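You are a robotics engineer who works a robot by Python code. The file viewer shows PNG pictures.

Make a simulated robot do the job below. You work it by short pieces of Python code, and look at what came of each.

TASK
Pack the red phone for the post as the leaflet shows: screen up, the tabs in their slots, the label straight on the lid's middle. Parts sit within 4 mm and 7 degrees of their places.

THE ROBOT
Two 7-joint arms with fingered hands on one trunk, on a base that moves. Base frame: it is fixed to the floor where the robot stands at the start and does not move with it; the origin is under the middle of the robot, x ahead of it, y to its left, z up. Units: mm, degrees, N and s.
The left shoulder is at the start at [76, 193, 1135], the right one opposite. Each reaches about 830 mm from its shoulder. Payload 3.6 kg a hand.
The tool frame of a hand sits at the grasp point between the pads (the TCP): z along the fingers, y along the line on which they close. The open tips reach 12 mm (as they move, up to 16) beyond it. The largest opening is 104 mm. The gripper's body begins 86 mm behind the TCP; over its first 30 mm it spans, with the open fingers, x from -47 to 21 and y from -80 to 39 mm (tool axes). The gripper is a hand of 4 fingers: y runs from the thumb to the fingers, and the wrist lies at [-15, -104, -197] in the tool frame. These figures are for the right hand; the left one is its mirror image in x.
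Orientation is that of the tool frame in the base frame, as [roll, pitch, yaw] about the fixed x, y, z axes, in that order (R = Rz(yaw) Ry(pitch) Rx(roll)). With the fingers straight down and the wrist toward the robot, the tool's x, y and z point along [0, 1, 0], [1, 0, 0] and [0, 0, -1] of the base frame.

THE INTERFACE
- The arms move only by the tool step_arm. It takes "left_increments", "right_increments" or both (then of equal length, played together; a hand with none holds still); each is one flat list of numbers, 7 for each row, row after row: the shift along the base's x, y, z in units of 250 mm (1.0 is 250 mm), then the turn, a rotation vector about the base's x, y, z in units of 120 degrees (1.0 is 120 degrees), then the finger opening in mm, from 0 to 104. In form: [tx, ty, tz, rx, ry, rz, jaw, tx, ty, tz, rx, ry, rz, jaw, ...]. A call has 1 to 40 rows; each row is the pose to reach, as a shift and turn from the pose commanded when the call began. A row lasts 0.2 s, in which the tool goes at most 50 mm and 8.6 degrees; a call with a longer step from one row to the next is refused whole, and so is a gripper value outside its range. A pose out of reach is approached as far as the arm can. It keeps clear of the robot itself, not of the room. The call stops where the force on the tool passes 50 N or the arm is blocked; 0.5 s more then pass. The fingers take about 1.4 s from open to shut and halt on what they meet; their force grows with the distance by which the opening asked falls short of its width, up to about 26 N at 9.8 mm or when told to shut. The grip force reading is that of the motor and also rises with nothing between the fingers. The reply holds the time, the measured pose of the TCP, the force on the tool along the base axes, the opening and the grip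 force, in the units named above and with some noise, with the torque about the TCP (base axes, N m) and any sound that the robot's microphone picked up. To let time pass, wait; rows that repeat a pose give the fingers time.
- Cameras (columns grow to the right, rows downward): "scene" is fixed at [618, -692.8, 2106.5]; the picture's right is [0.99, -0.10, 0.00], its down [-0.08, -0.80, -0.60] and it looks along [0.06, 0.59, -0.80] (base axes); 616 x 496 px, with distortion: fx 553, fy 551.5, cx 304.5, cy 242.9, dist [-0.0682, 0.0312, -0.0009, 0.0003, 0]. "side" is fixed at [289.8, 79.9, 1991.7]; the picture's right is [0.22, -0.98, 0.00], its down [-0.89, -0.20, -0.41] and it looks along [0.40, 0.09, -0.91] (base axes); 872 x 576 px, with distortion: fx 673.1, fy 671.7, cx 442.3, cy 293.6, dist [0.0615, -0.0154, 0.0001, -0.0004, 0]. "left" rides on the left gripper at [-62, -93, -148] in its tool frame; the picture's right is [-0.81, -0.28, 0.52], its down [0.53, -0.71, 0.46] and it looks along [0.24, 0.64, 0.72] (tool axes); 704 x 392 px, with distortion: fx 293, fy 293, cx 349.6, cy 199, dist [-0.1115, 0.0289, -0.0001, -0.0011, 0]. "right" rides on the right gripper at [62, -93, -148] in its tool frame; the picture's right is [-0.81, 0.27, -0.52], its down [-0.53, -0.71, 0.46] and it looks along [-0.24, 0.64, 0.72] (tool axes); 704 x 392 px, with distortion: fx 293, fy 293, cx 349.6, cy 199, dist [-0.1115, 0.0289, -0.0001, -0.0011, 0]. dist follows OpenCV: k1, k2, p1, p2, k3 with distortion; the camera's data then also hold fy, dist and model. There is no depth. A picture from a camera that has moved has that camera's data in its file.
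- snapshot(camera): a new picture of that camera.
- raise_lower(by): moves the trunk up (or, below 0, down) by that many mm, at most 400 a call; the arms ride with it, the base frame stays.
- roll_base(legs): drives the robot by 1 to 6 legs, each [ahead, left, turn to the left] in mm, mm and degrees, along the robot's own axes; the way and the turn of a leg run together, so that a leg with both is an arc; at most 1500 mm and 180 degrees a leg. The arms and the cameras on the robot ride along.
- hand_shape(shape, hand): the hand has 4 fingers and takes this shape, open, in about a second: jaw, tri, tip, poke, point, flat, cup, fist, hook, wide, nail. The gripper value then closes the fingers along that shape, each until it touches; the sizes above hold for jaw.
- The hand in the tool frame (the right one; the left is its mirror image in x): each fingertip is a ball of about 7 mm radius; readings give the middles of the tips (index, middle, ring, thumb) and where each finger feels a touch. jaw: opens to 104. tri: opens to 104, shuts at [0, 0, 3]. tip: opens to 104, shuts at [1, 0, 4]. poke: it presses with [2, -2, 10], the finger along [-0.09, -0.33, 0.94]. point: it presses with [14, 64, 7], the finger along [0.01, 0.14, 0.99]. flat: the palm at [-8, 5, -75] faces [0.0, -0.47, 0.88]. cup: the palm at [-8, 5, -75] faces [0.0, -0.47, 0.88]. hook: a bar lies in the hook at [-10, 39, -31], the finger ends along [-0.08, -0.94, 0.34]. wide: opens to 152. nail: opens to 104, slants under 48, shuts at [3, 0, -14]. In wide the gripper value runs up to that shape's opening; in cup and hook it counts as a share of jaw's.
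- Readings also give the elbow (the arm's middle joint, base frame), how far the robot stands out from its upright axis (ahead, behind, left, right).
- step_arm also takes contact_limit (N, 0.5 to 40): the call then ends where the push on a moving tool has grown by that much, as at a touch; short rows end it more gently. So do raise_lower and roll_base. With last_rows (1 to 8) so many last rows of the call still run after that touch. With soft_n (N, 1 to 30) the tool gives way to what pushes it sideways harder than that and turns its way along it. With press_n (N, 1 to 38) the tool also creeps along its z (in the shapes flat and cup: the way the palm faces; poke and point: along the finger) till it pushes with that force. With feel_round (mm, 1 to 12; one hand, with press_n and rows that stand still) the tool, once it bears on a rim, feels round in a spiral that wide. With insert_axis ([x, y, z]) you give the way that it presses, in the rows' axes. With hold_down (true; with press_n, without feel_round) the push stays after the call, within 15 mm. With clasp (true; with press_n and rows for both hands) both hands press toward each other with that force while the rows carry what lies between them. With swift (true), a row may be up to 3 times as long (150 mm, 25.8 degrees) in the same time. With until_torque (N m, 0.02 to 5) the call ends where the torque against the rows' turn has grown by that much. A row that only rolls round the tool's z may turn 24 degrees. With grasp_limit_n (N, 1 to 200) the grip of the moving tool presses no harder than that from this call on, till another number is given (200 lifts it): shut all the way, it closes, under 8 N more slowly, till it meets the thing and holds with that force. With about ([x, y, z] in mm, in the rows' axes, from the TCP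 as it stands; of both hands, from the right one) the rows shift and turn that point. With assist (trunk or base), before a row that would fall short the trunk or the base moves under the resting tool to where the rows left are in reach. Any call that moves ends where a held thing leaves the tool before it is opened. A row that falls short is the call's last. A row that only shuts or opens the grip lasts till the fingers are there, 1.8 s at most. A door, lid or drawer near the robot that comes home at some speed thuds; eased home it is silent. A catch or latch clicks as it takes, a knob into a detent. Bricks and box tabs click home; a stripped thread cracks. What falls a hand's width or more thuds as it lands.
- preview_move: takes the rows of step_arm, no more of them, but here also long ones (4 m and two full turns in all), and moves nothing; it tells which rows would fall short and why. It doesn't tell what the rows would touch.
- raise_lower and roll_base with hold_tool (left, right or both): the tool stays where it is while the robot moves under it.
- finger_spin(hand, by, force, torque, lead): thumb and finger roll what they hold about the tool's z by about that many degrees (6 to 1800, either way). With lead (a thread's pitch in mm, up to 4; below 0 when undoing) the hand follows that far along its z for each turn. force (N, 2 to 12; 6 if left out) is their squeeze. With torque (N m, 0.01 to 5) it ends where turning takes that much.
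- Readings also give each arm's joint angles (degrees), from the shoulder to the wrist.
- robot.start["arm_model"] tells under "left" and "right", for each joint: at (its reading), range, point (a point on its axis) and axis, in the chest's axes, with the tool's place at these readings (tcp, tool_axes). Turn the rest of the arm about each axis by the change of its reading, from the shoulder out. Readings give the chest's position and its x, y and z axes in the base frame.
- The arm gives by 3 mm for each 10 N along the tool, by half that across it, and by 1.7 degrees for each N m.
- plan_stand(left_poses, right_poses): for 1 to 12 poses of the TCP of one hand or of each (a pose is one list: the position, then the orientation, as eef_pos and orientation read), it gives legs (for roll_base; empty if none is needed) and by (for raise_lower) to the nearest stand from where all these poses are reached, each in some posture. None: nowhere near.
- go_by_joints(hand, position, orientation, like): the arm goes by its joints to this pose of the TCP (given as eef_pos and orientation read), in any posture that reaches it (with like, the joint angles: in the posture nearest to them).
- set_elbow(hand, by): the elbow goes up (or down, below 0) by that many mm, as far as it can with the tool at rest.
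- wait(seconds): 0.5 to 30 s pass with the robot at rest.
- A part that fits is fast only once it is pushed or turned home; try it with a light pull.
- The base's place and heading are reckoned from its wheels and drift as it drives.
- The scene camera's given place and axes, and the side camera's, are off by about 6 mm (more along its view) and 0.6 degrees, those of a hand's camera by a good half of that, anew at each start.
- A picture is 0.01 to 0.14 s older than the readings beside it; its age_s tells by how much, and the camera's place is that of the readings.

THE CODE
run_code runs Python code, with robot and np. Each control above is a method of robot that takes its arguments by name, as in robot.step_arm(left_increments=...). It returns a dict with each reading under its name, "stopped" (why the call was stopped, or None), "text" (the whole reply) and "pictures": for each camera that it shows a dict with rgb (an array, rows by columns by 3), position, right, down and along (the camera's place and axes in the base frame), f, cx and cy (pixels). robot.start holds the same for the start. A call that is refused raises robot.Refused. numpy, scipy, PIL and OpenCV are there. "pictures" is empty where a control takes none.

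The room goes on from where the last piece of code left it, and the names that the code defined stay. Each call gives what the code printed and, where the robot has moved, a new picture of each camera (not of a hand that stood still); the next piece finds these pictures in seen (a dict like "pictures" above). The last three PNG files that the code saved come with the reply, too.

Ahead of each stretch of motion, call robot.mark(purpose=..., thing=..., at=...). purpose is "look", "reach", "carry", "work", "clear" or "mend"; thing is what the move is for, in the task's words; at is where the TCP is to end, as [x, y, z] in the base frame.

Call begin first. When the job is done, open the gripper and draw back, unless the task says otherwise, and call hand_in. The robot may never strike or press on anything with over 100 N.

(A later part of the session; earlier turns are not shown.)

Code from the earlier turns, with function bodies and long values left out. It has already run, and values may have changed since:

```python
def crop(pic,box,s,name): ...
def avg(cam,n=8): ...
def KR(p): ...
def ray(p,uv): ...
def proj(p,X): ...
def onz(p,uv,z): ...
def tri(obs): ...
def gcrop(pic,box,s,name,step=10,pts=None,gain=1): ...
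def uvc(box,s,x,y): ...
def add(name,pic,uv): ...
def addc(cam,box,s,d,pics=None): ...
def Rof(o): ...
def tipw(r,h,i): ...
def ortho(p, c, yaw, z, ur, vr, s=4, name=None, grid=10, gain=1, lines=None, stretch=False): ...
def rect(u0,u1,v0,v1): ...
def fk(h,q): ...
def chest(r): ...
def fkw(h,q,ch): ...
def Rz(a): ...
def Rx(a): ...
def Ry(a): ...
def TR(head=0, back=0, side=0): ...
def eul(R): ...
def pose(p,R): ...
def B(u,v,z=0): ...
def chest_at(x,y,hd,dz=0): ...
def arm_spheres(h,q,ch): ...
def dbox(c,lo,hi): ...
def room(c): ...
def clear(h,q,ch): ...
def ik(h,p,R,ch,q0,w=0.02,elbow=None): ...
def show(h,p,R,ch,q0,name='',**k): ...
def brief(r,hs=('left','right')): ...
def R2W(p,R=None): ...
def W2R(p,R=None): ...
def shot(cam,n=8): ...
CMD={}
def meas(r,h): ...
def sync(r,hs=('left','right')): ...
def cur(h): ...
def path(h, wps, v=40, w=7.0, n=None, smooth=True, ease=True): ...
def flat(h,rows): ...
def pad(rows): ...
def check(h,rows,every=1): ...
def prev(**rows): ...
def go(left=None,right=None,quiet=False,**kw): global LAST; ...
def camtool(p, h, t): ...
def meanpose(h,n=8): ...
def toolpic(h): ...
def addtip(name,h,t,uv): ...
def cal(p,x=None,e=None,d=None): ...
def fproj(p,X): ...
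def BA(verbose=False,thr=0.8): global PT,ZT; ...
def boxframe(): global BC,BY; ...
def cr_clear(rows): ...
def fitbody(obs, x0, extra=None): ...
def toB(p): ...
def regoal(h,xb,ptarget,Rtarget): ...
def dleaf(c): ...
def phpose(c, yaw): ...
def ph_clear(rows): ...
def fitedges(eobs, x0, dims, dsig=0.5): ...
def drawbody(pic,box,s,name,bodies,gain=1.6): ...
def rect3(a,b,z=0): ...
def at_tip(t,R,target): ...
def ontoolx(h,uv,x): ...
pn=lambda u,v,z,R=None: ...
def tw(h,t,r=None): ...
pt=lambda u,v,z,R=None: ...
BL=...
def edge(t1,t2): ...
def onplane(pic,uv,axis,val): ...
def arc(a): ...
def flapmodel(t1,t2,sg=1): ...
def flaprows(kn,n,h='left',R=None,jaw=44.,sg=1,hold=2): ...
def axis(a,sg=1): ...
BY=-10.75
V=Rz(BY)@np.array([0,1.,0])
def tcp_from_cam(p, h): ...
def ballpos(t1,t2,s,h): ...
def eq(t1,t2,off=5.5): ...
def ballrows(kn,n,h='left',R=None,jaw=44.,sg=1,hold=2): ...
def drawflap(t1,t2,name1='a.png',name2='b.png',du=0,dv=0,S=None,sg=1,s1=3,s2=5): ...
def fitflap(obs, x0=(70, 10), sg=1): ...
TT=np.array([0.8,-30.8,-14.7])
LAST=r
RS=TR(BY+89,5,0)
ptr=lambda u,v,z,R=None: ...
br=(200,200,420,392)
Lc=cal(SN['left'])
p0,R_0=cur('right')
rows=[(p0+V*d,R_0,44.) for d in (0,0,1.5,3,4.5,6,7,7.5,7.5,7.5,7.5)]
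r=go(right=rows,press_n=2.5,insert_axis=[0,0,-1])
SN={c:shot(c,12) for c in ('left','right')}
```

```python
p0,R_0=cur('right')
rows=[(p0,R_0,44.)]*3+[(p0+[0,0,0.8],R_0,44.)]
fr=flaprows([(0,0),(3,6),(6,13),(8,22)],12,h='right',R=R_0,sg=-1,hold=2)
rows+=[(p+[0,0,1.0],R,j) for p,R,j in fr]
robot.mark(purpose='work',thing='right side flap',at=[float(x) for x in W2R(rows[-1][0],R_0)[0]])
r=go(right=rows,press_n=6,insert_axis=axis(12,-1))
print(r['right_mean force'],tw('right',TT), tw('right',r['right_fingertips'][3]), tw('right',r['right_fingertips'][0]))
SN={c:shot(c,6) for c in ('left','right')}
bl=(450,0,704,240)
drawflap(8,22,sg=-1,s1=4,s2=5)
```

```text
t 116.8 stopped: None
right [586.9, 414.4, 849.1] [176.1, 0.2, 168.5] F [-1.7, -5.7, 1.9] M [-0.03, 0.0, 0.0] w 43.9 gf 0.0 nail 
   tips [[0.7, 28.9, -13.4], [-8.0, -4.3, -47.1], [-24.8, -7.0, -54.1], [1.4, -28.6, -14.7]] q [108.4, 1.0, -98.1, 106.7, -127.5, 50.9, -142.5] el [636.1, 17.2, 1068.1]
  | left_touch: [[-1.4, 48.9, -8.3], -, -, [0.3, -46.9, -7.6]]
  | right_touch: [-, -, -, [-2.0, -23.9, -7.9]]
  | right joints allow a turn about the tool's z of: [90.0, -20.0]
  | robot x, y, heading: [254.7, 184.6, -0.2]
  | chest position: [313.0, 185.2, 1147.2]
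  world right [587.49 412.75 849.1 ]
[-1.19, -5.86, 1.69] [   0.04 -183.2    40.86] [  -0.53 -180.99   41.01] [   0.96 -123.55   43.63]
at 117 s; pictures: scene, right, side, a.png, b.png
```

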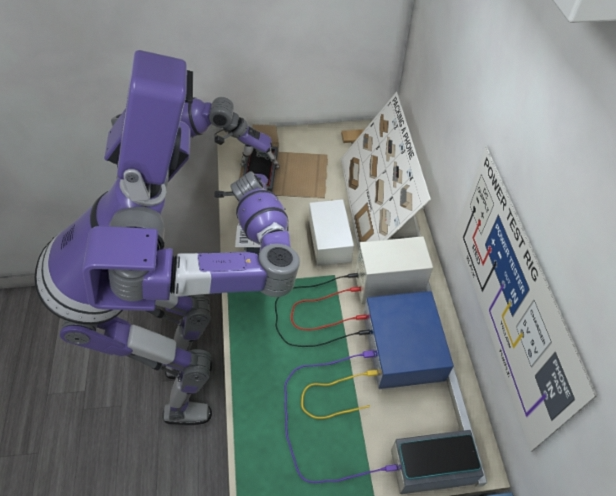

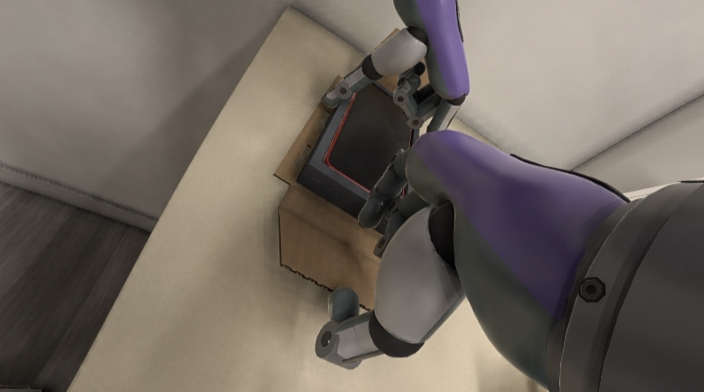

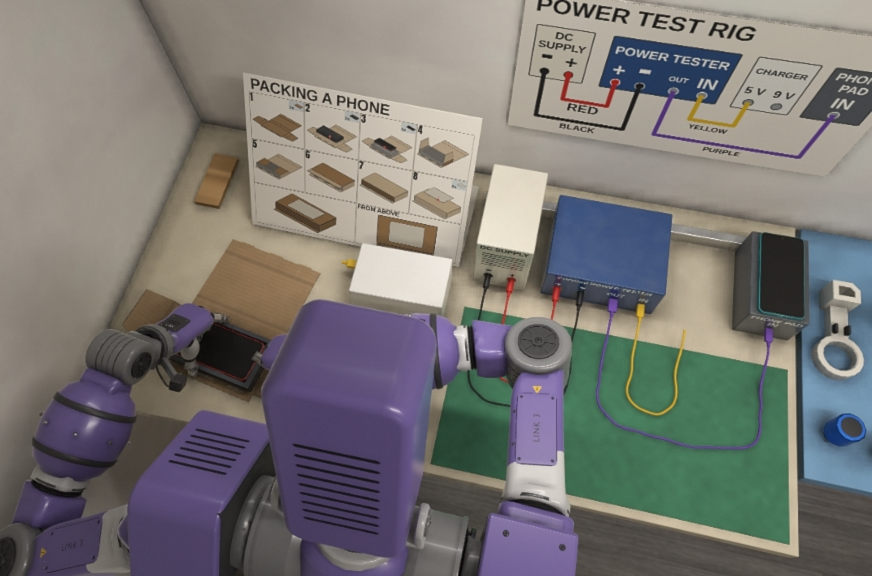

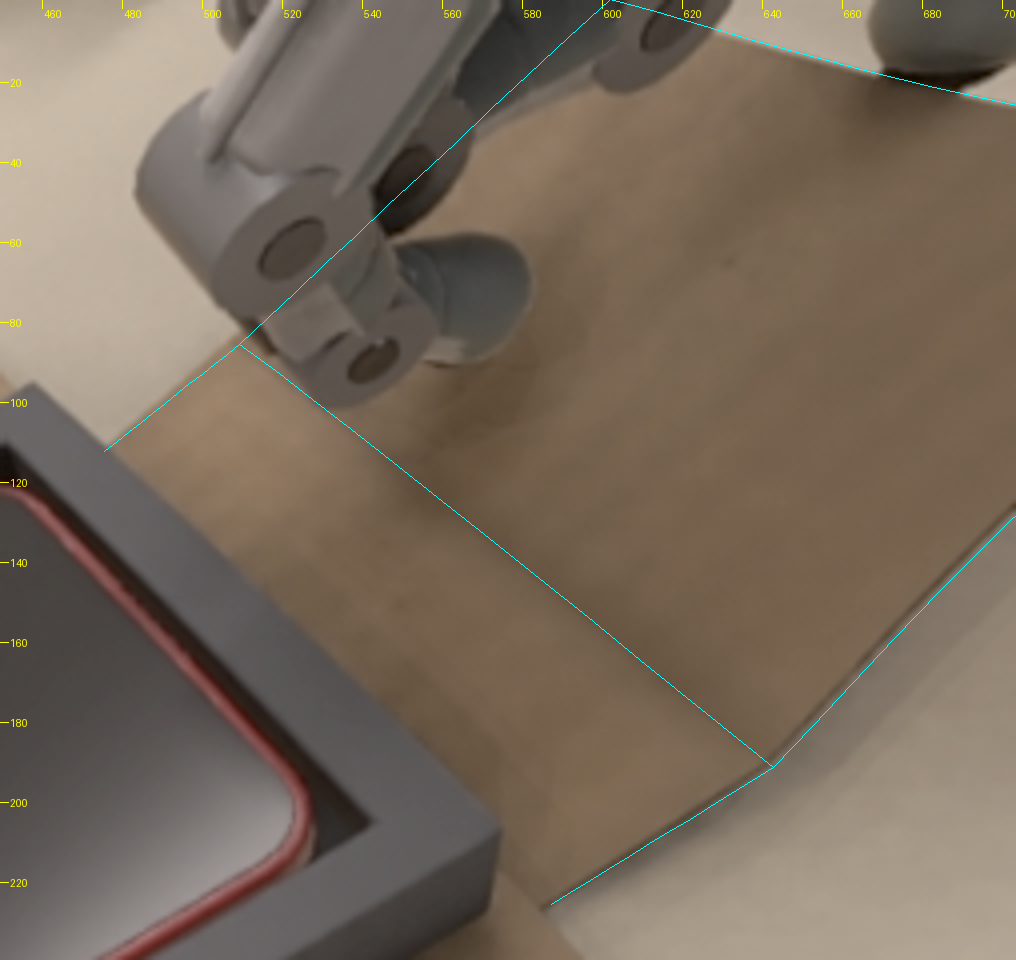

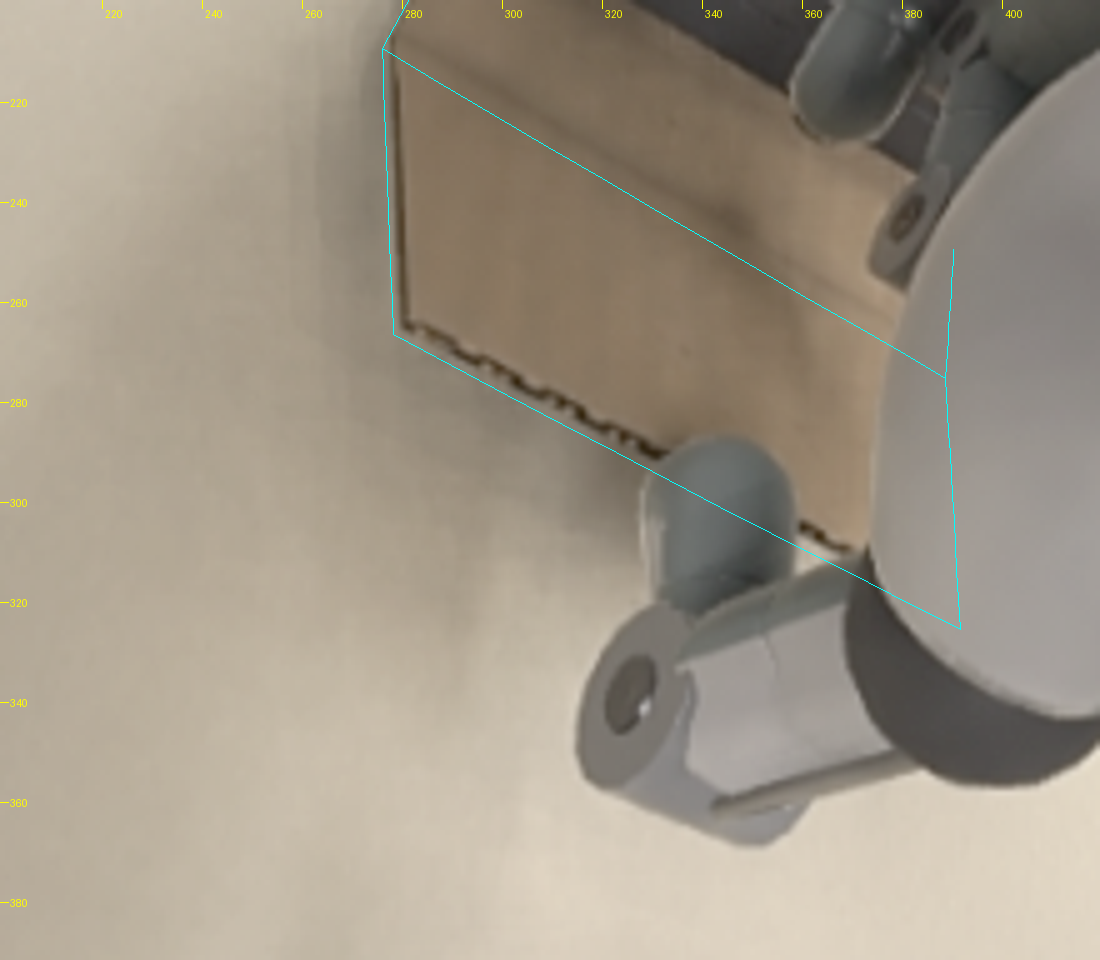

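```python
for i in range(2):
    r=robot.wait(seconds=1.5); LAST=r
    F=np.array(r['right_mean force']); print(r['text'][:10],F, 'v',round(F@V,2),'ang',round(np.degrees(np.arctan2(F[2],-F@V)),1), tw('right',TT).round(1), r.get('right_touch'))
```

```text
t: 118.3
l [-1.52 -4.12  1.13] v -4.33 ang 14.6 [   1.2 -180.8   40.7] [None, None, None, [-1.8, -24.7, -7.0]]
t: 119.8
l [-1.17 -3.89  1.11] v -4.04 ang 15.4 [   1.5 -180.9   40.7] [None, None, None, [-1.7, -25.3, -7.3]]
at 120 s; pictures: scene, side
```

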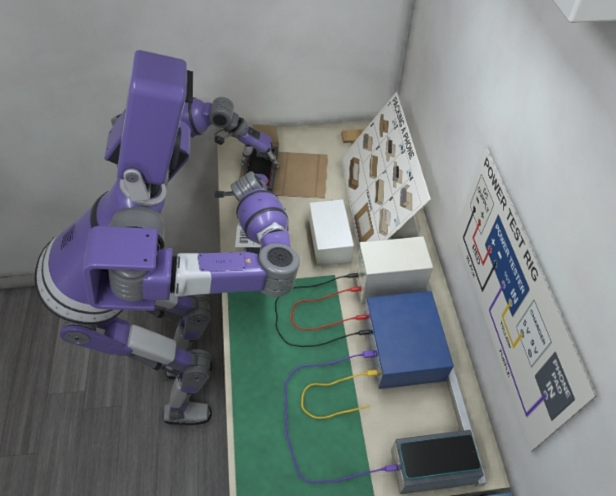

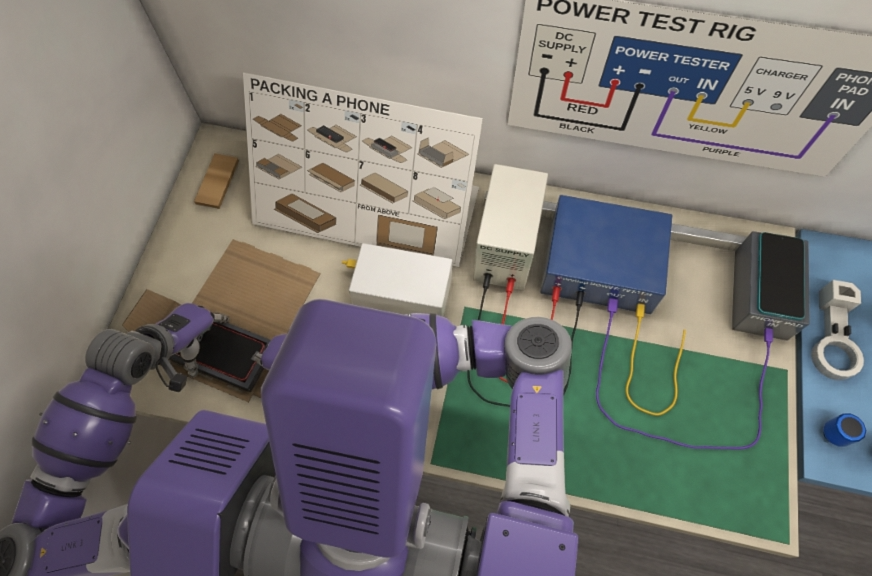

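```python
SN={c:shot(c,6) for c in ('left',)}
drawbody(SN['left'],bl,4,'c.png',[(B(0,0,0),Rz(BY),L,'cyan') for L in flapmodel(8,22,-1)])
sync(LAST,['right']); p0,R_0=cur('right'); t0=tw('right',TT)
RS2=TR(BY+89,14,0)
def ptr(u,v,z,R=None): return at_tip(TT,RS if R is None else R,B(u,v,z))
rows=path('right',[(ptr(0,-187,38,R_0),R_0,44),(ptr(0,-194,27,TR(BY+89,8,0)),TR(BY+89,8,0),44),(ptr(0,-196,15,TR(BY+89,11,0)),TR(BY+89,11,0),44)],v=6)
prev(right=rows)
for p,R,j in rows: print(toB(p+R@TT).round(1), toB(p+R@np.array([.7,28.9,-13.4])).round(1))
```

```text
right rows 6 min clearance (8, 'h2', 'printer') max ik err 0.0 end q [ 101.    8.  -99.  111. -141.   46. -140.] elbow [ 623.  -22. 1030.]
every row is in reach
right fingertips at the last pose, as now bent (base frame): [[589.0, 429.0, 846.0], [590.0, 389.0, 872.0], [605.0, 382.0, 880.0], [577.0, 372.0, 836.0]]
[   0.8 -183.9   39.2] [   1.9 -124.3   42. ]
[   0.2 -187.7   36. ] [   1.3 -128.1   39.5]
[  -0.  -191.5   30.6] [   1.1 -132.    36.2]
[  -0.  -194.    24.5] [   1.1 -134.8   32.2]
[  -0.  -195.4   18.9] [   1.1 -136.4   28.2]
[  -0. -196.   15.] [   1.1 -137.2   25.1]
at 120 s; pictures: scene, side, c.png
```

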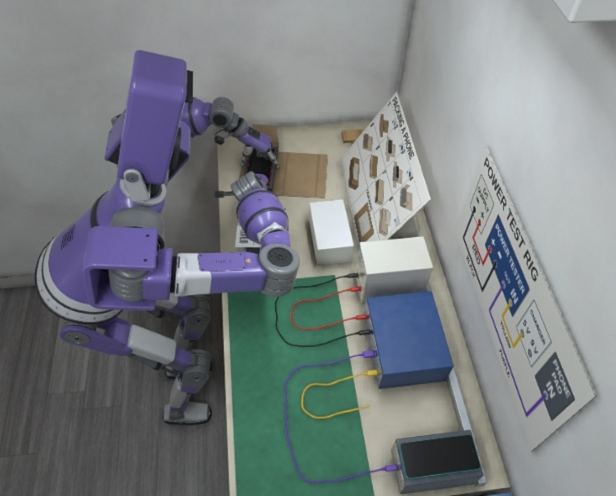

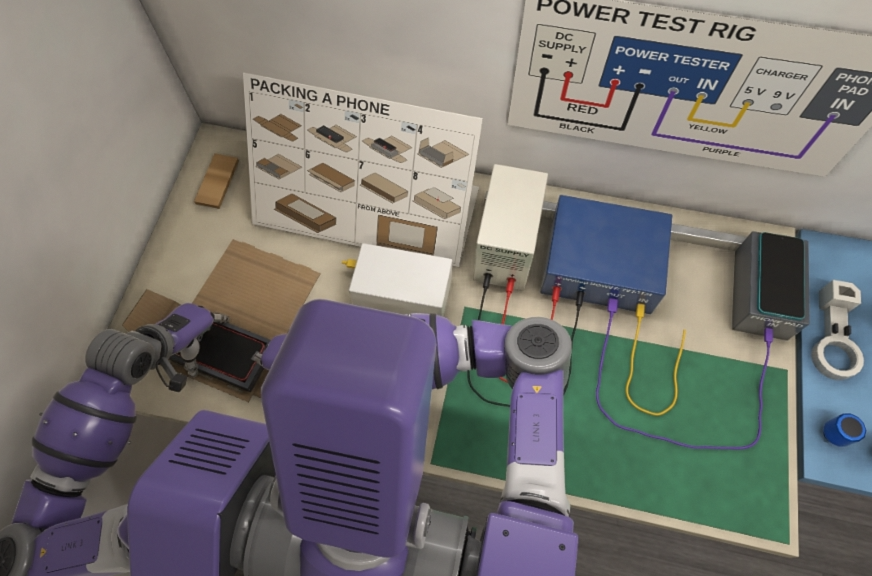

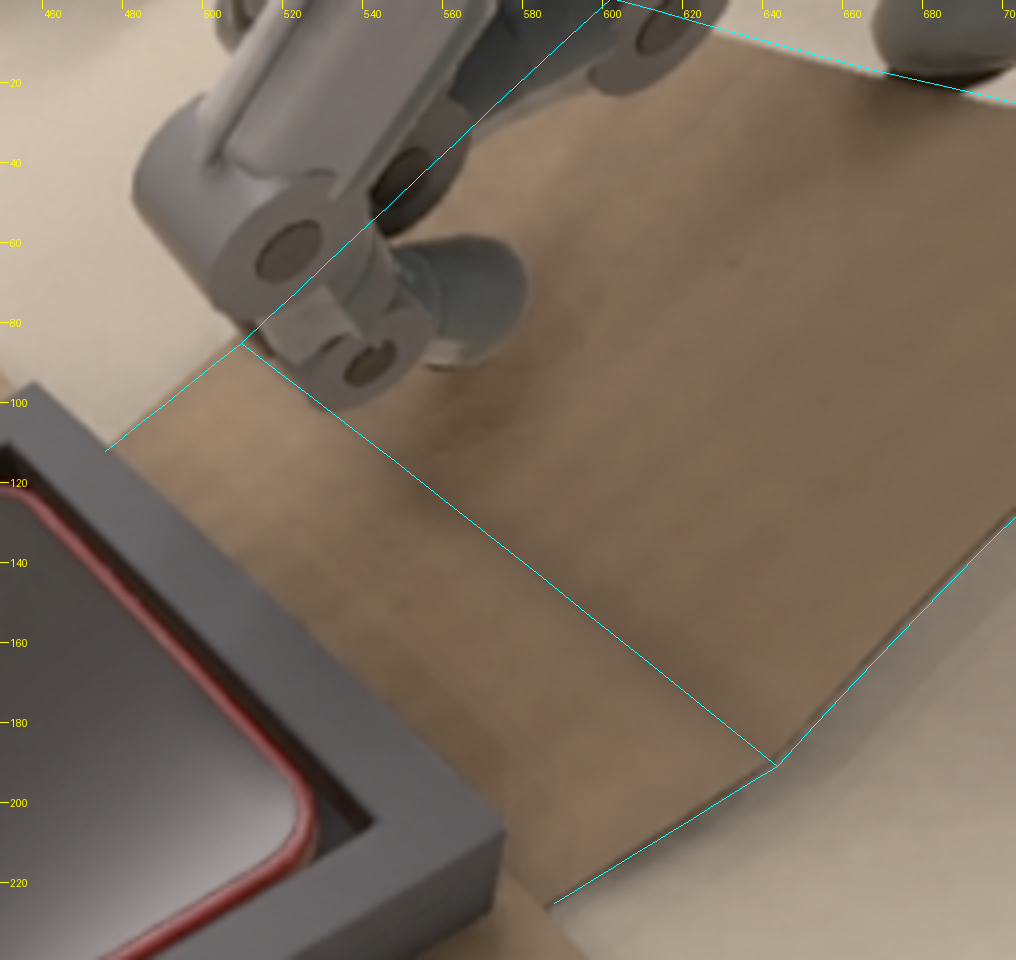

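```python
RS=TR(BY+89,8,0)
rows=path('right',[(ptr(0,-187,38,R_0),R_0,44),(ptr(0,-194,27),RS,44),(ptr(0,-195,15),RS,44)],v=6)
robot.mark(purpose='reach',thing='right side flap',at=[float(x) for x in W2R(ptr(0,-190,11),RS)[0]])
r=go(right=rows+[rows[-1]])
print(tw('right',TT), tw('right',r['right_fingertips'][3]), tw('right',r['right_fingertips'][0]))
SN={c:shot(c,6) for c in ('left','right')}
drawflap(3,9,sg=-1,s1=4,s2=5)
```

```text
t 121.5 stopped: None
right [584.4, 403.0, 825.4] [172.0, 0.1, 168.2] F [-0.7, 0.1, 0.0] M [0.02, 0.01, 0.01] w 43.7 gf 0.1 nail 
   tips [[0.7, 28.9, -13.4], [-8.0, -4.3, -47.1], [-24.8, -7.0, -54.1], [0.8, -29.0, -15.0]] q [103.3, 5.3, -99.9, 110.2, -137.5, 47.7, -139.7] el [630.0, -9.1, 1040.7]
  | left_touch: [[-0.8, 48.1, -7.9], -, -, [-0.4, -48.2, -7.8]]
  | right joints allow a turn about the tool's z of: [100.0, -20.0]
  | robot x, y, heading: [254.7, 184.6, -0.2]
  | chest position: [313.2, 185.7, 1147.2]
  world right [584.98 401.35 825.4 ]
[  -0.46 -195.67   14.86] [  -0.43 -193.93   15.41] [   0.77 -136.38   21.89]
at 122 s; pictures: scene, right, side, a.png, b.png
```

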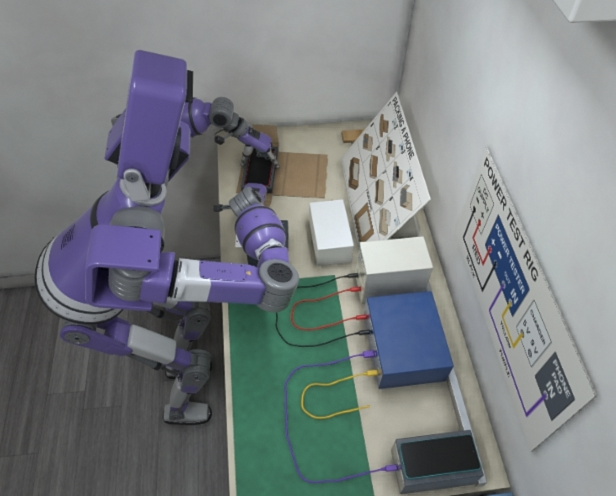

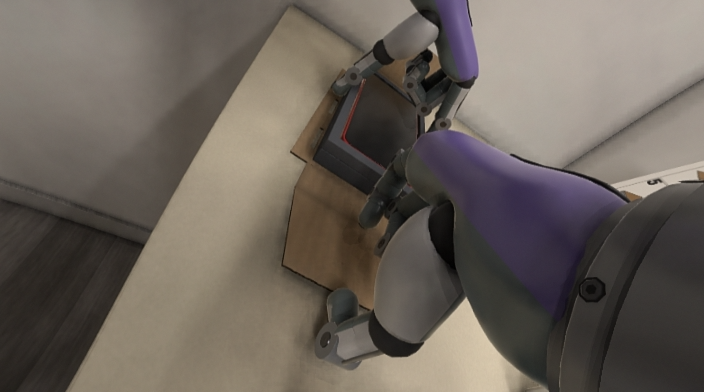

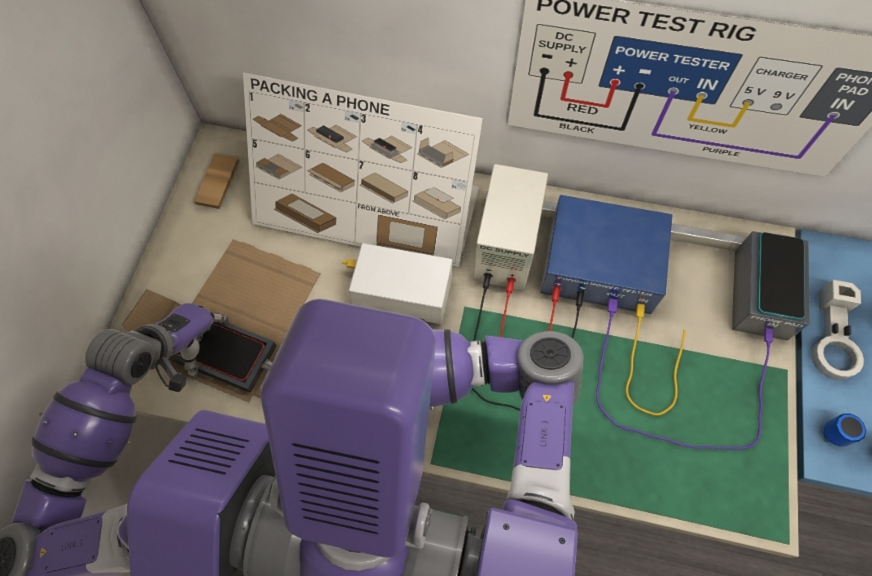

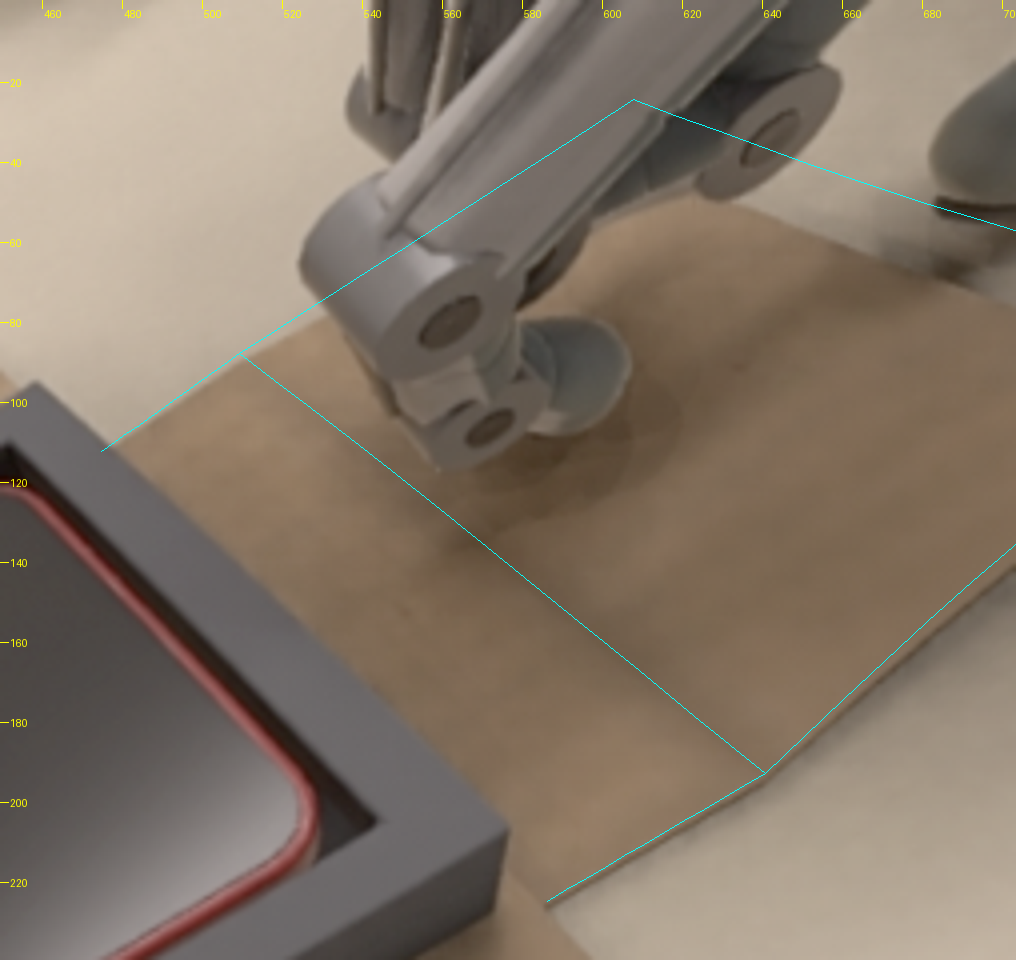

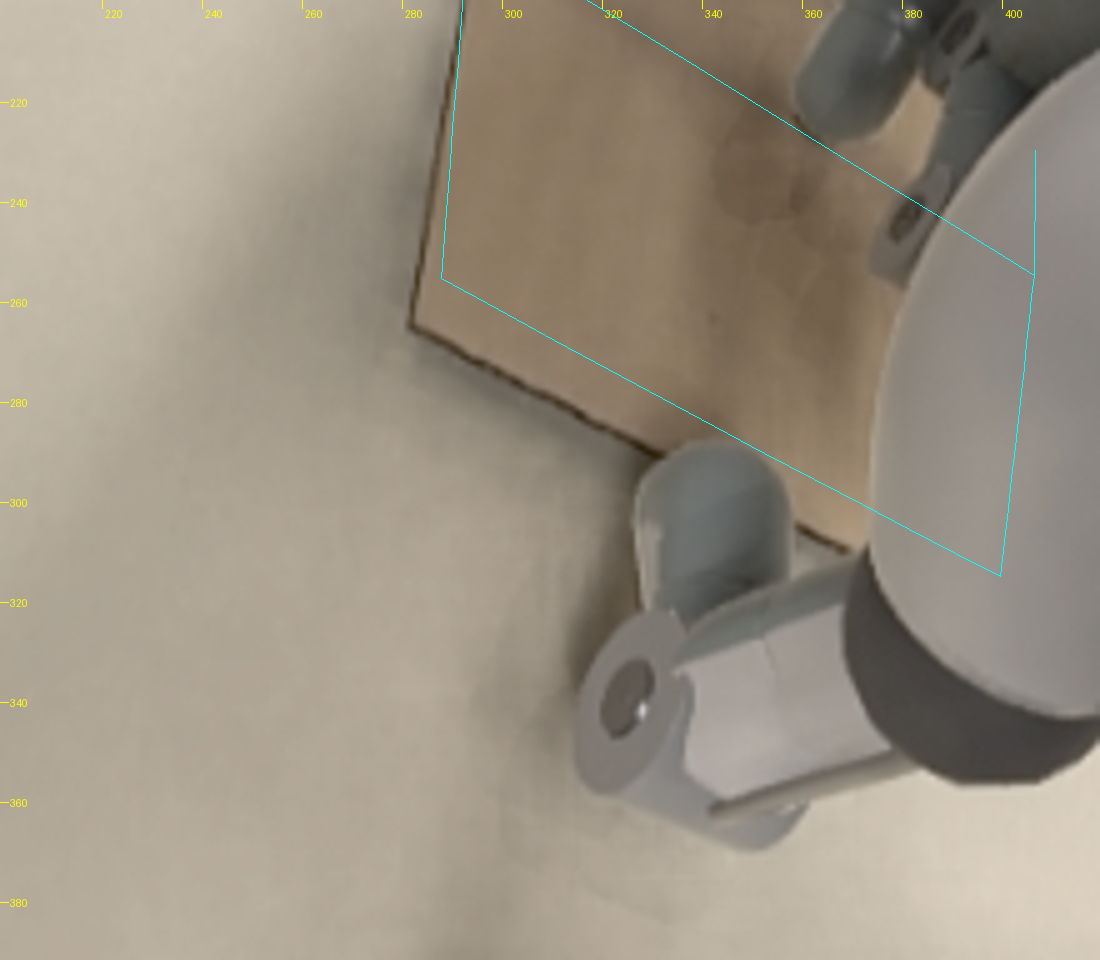

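```python
SN={c:shot(c,12) for c in ('left','right')}
bl=(600,20,704,110); br=(265,230,385,330)
cols=['cyan','yellow','red']
bodies=[(B(0,0,0),Rz(BY),flapmodel(0,t,-1)[0],c) for t,c in zip((0,3,6),cols)]
drawbody(SN['left'],bl,10,'a.png',bodies,gain=2); drawbody(SN['right'],br,9,'b.png',bodies,gain=1.6)
drawbody(SN['left'],(540,150,704,280),6,'c.png',bodies+[(B(0,0,0),Rz(BY),[(u,v,0) for u,v in L],'white') for L in BL],gain=2)
```

```text
at 122 s; pictures: a.png, b.png, c.png
```

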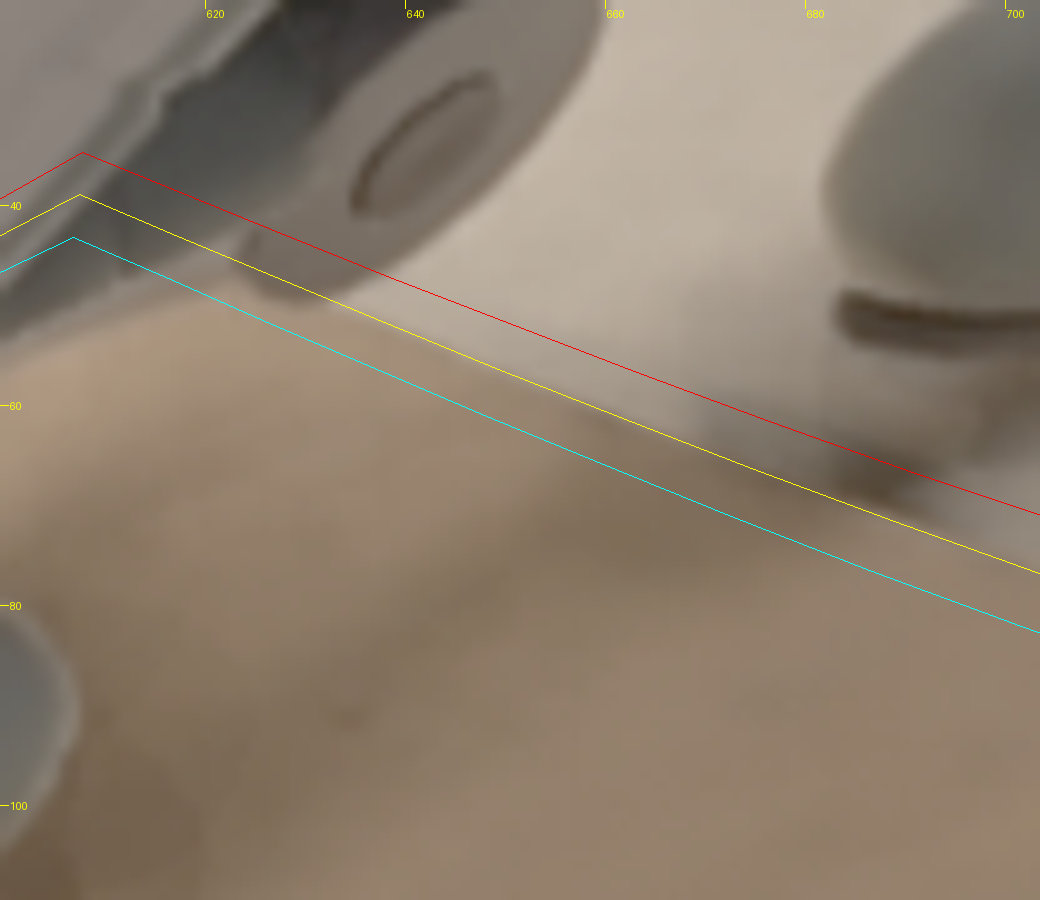

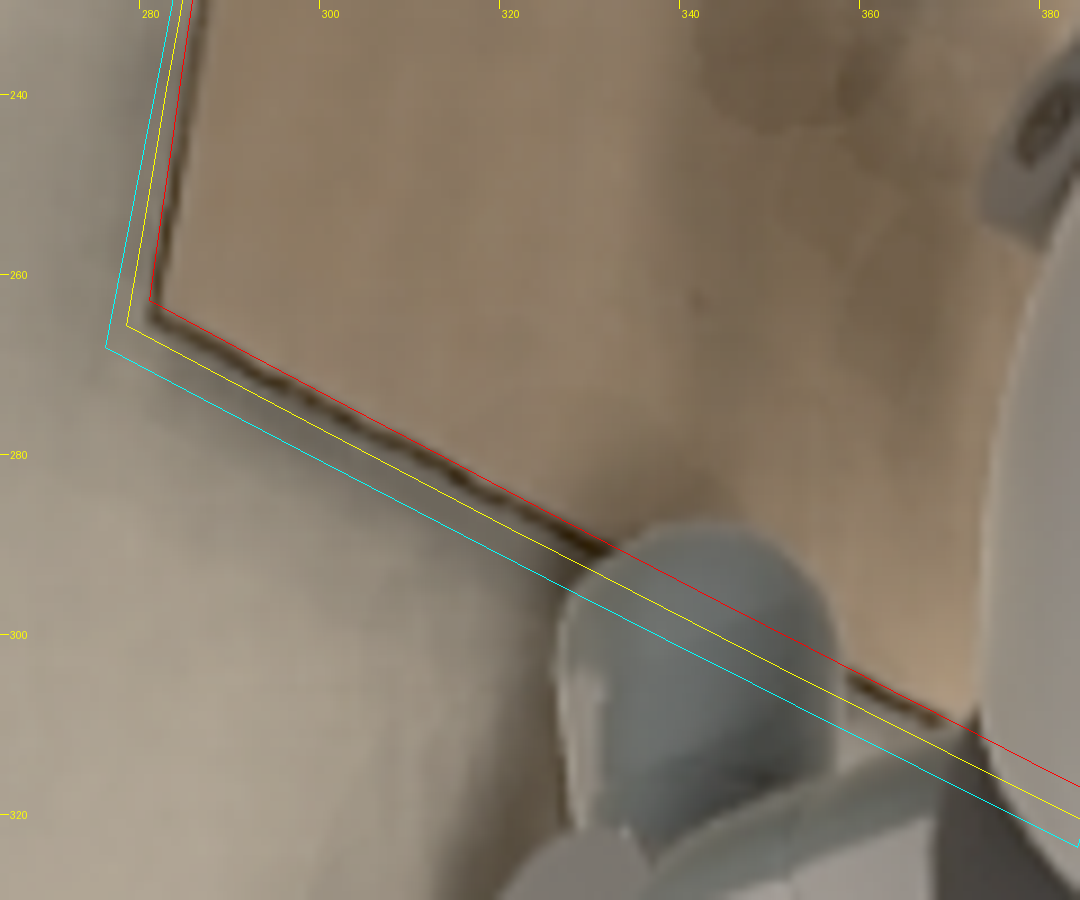

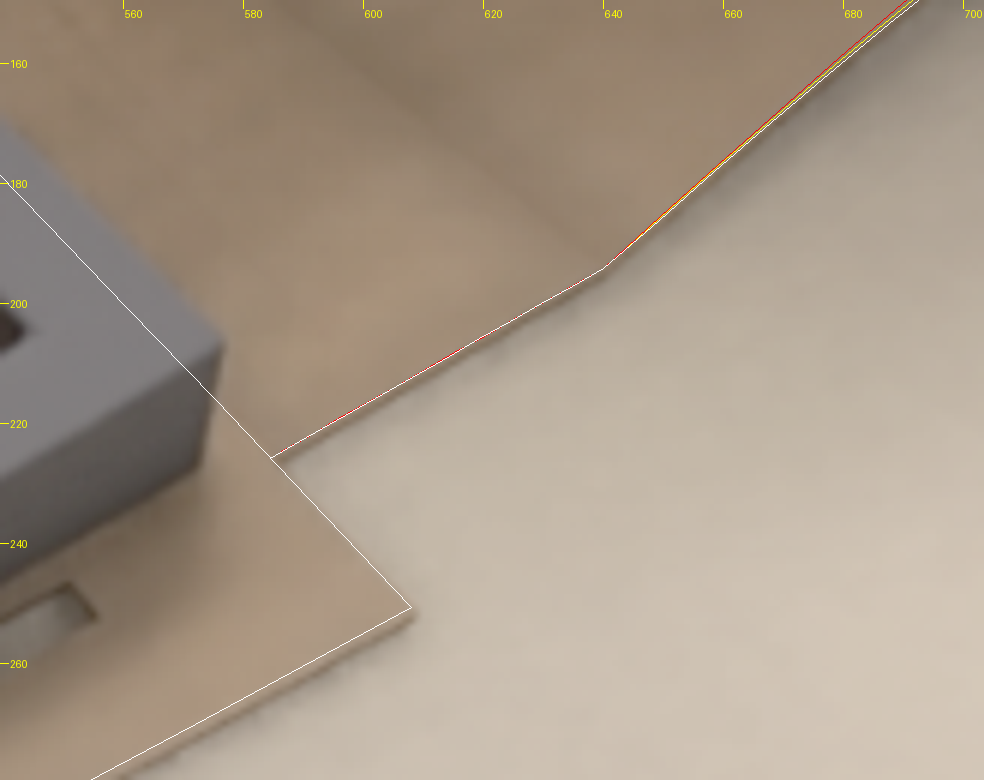

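```python
RS=TR(BY+89,5.5,0)
rows=[(ptr(0,-195,11),RS,44.),(ptr(0,-194.5,8),RS,44.),(ptr(0,-193.8,6.8),RS,44.),(ptr(0,-192.8,6.6),RS,44.),(ptr(0,-192.5,6.6),RS,44.)]
r=go(right=rows); print(tw('right',TT))
p0,R_0=cur('right')
rows=[(p0,R_0,44.)]*4
fr=flaprows([(0,3),(3,8),(6,14),(10,21)],12,h='right',R=R_0,sg=-1,hold=2)
rows+=[(p+[0,0,0.6],R,j) for p,R,j in fr]
robot.mark(purpose='work',thing='right side wall',at=[float(x) for x in W2R(rows[-1][0],R_0)[0]])
r=go(right=rows,press_n=4.5,insert_axis=axis(10,-1))
print(r['right_mean force'],tw('right',TT), tw('right',r['right_fingertips'][3]), tw('right',r['right_fingertips'][0]))
SN={c:shot(c,6) for c in ('left','right')}
bl=(450,0,704,240); br=(200,200,420,392)
drawflap(10,21,sg=-1,s1=4,s2=5)
```

```text
t 122.9 stopped: None
right [584.5, 405.3, 816.7] [174.6, 0.4, 168.1] F [0.0, -0.4, 1.0] M [-0.03, -0.03, 0.0] w 43.7 gf 0.0 nail 
   tips [[0.7, 28.9, -13.4], [-8.0, -4.3, -47.1], [-24.8, -7.0, -54.1], [0.8, -29.0, -15.0]] q [103.8, 3.3, -100.9, 107.7, -135.2, 48.5, -140.7] el [628.2, 1.0, 1042.3]
  | left_touch: [[-1.0, 47.7, -7.8], -, -, [-0.9, -48.0, -7.6]]
  | right_touch: [-, -, -, [-2.5, -33.3, -7.3]]
  | right joints allow a turn about the tool's z of: [100.0, -20.0]
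  | robot x, y, heading: [254.7, 184.6, -0.2]
  | chest position: [313.2, 185.7, 1147.2]
  world right [585.08 403.65 816.7 ]
[  -0.9  -192.89    7.63]
t 126.6 stopped: None
right [586.6, 414.0, 848.4] [174.6, 0.4, 168.1] F [-2.2, -1.7, 0.3] M [0.01, -0.02, 0.01] w 43.9 gf 0.0 nail 
   tips [[0.7, 28.9, -13.4], [-8.0, -4.3, -47.1], [-24.8, -7.0, -54.1], [1.7, -28.5, -15.4]] q [107.5, 1.6, -98.1, 107.9, -130.4, 50.6, -140.9] el [634.8, 12.2, 1061.5]
  | left_touch: [[-0.8, 47.9, -8.4], -, -, [-0.9, -48.3, -7.6]]
  | right_touch: [-, -, -, [3.5, -23.7, -9.7]]
  | right joints allow a turn about the tool's z of: [90.0, -20.0]
  | robot x, y, heading: [254.7, 184.6, -0.2]
  | chest position: [313.0, 185.5, 1147.2]
  world right [587.19 412.35 848.4 ]
[-1.63, -3.02, 0.87] [  -0.45 -183.95   39.33] [  -1.31 -181.71   40.23] [   0.87 -124.41   43.65]
at 127 s; pictures: scene, right, side, a.png, b.png
```

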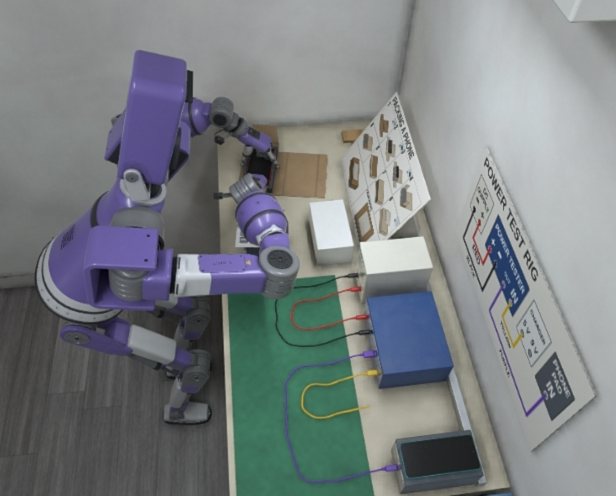

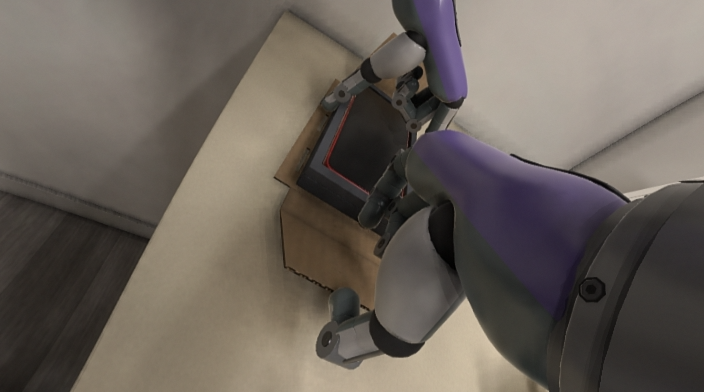

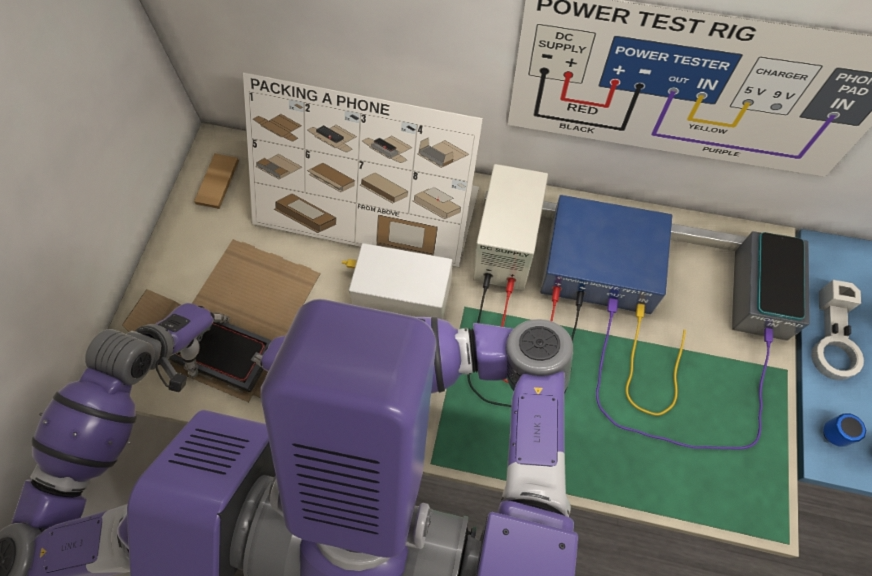

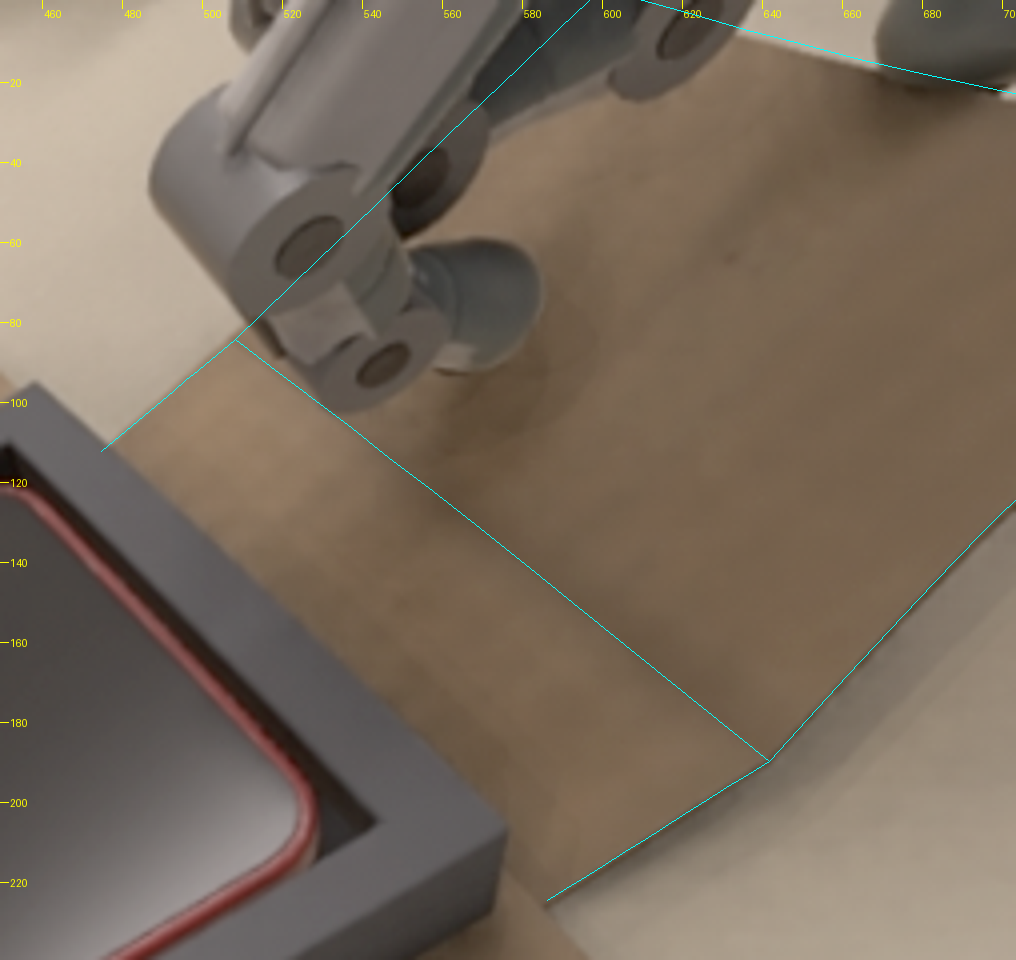

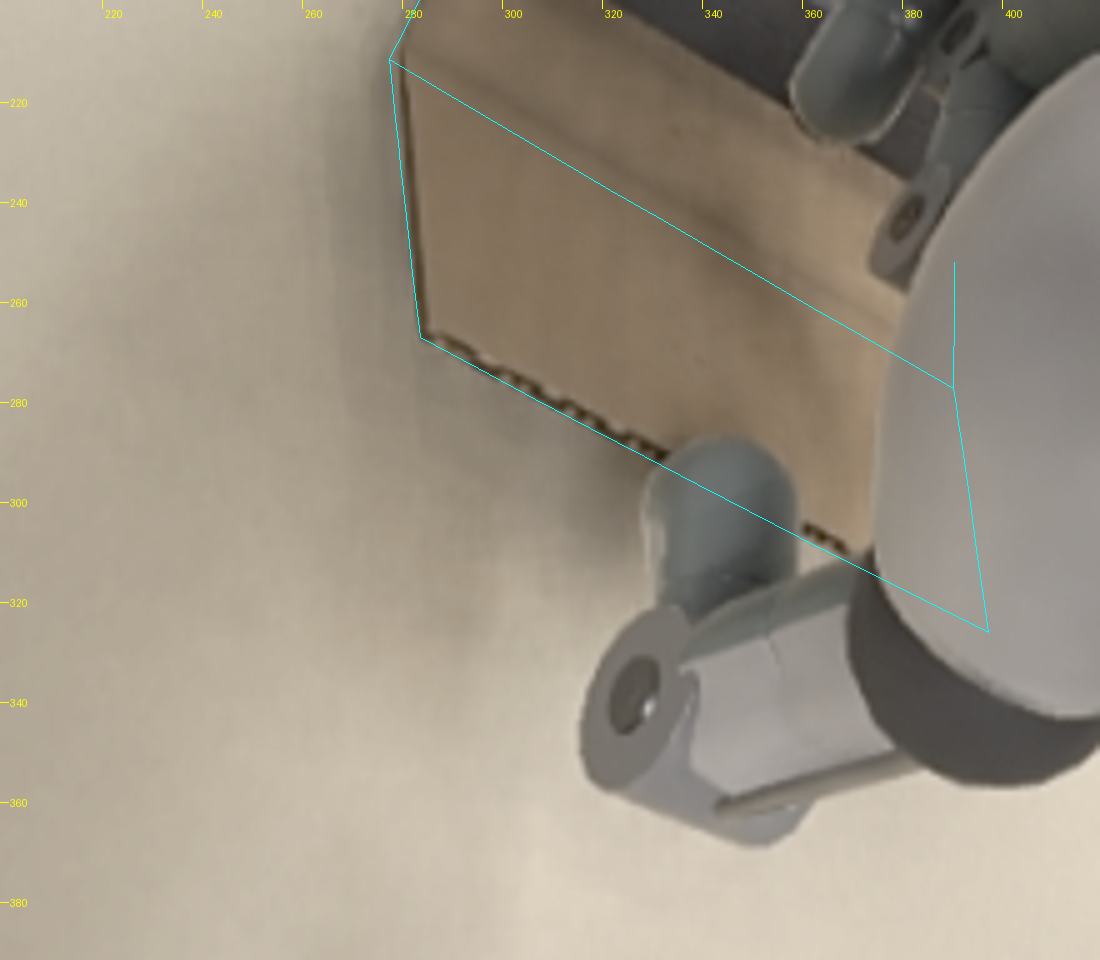

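```python
ch=chest(LAST)
print(robot.start['arm_model']['right'] if False else [j['range'] for j in robot.start['arm_model']['right']['joints']] if 'joints' in robot.start['arm_model']['right'] else robot.start['arm_model']['right'])
q=np.array(LAST['right_joint angles'])
for pos,sd in [((0,-150,60),0),((0,-100,90),0),((-10,-50,70),-15),((-25,-10,45),-30),((-30,0,38),-40),((-30,0,38),-50),((-30,0,38),-55),((-30,0,38),-60),((-30,0,38),-65),((-60,0,50),-65),((-100,-20,70),-65)]:
    R=TR(BY+90,0,sd); q,e=ik('right',B(*pos),R,ch,q); f=fkw('right',q,ch)
    print(pos,sd,q.round(0),round(e,1),clear('right',q,ch),'el',f[2][3].round(0),'wr',f[2][5].round(0))
```

```text
{'at': [140.32, 22.48, -63.46, 130.31, -89.86, 115.16, -75.85], 'range': [[-66.0, 170.0], [-23.0, 147.0], [-147.0, 147.0], [2.0, 144.0], [-164.0, 164.0], [-115.0, 115.0], [-172.0, 172.0]], 'point': [[20.0, -124.6, 0.0], [20.0, -192.6, 0.0], [75.2, -228.4, 66.6], [200.4, -287.8, 237.9], [167.2, -199.8, 260.2], [73.7, -27.9, 252.0], [124.5, -27.9, 231.0]], 'axis': [[0.0, -1.0, 0.0], [0.7696, 0.0, -0.6385], [0.59, -0.3823, 0.7112], [-0.7976, -0.4129, 0.4397], [-0.4774, 0.8777, -0.0417], [-0.3706, -0.2442, -0.8961], [0.9241, 0.0, -0.3822]], 'slides': [False, False, False, False, False, False, False], 'tcp': [263.8, -12.9, 135.2], 'tool_axes': [[0.0001, 1.0, 0.0003], [0.8614, -0.0003, 0.508], [0.508, 0.0002, -0.8614]]}
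(0, -150, 60) 0 [ 113.   -1.  -95.  106. -118.   56. -146.] 0.0 [(78, 'h3', 'printer'), (79, 'h2', 'printer'), (97, 'h1', 'printer')] el [ 638.   26. 1094.] wr [ 582.  309. 1078.]
(0, -100, 90) 0 [ 115.  -10.  -91.   94. -112.   57. -150.] 0.0 [(132, 'h3', 'table'), (133, 'h2', 'printer'), (136, 'h3', 'printer')] el [ 631.   72. 1110.] wr [ 591.  358. 1108.]
(-10, -50, 70) -15 [ 107.  -22.  -90.   86. -133.   68. -152.] 0.6 [(109, 'ball', 'printer'), (110, 'el', 'printer'), (112, 'h3', 'table')] el [ 601.  135. 1072.] wr [ 540.  418. 1085.]
(-25, -10, 45) -30 [  88.  -22.  -90.   89. -162.   70. -161.] 40.1 [(30, 'el', 'printer'), (41, 'fa', 'printer'), (43, 'ball', 'printer')] el [565. 135. 988.] wr [ 501.  415. 1029.]
(-30, 0, 38) -40 [  93.  -22.  -95.   90. -163.   68. -159.] 57.3 [(42, 'ball', 'printer'), (46, 'el', 'printer'), (51, 'fa', 'printer')] el [ 575.  135. 1005.] wr [ 494.  413. 1018.]
(-30, 0, 38) -50 [  97.  -22.  -99.   91. -163.   68. -158.] 72.6 [(48, 'ball', 'printer'), (65, 'el', 'printer'), (65, 'fa', 'printer')] el [ 585.  135. 1024.] wr [ 489.  408. 1017.]
(-30, 0, 38) -55 [ 100.  -22. -100.   92. -163.   69. -159.] 81.4 [(51, 'ball', 'printer'), (71, 'fa', 'printer'), (73, 'el', 'printer')] el [ 588.  135. 1033.] wr [ 488.  406. 1017.]
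(-30, 0, 38) -60 [ 101.  -22. -101.   93. -163.   69. -160.] 90.8 [(54, 'ball', 'printer'), (76, 'h3', 'table'), (77, 'fa', 'printer')] el [ 591.  135. 1041.] wr [ 486.  403. 1018.]
(-30, 0, 38) -65 [ 103.  -22. -102.   94. -163.   69. -161.] 100.6 [(57, 'ball', 'printer'), (77, 'h3', 'table'), (83, 'fa', 'printer')] el [ 594.  135. 1048.] wr [ 485.  401. 1018.]
(-60, 0, 50) -65 [ 102.  -22. -101.   98. -163.   71. -162.] 110.4 [(65, 'ball', 'printer'), (84, 'fa', 'printer'), (85, 'el', 'printer')] el [ 593.  135. 1045.] wr [ 468.  395. 1029.]
(-100, -20, 70) -65 [ 103.  -22. -100.  105. -163.   77. -160.] 116.6 [(83, 'ball', 'printer'), (86, 'el', 'printer'), (91, 'fa', 'printer')] el [ 594.  135. 1047.] wr [ 438.  379. 1046.]
at 127 s; pictures: none, as the robot has not moved
```

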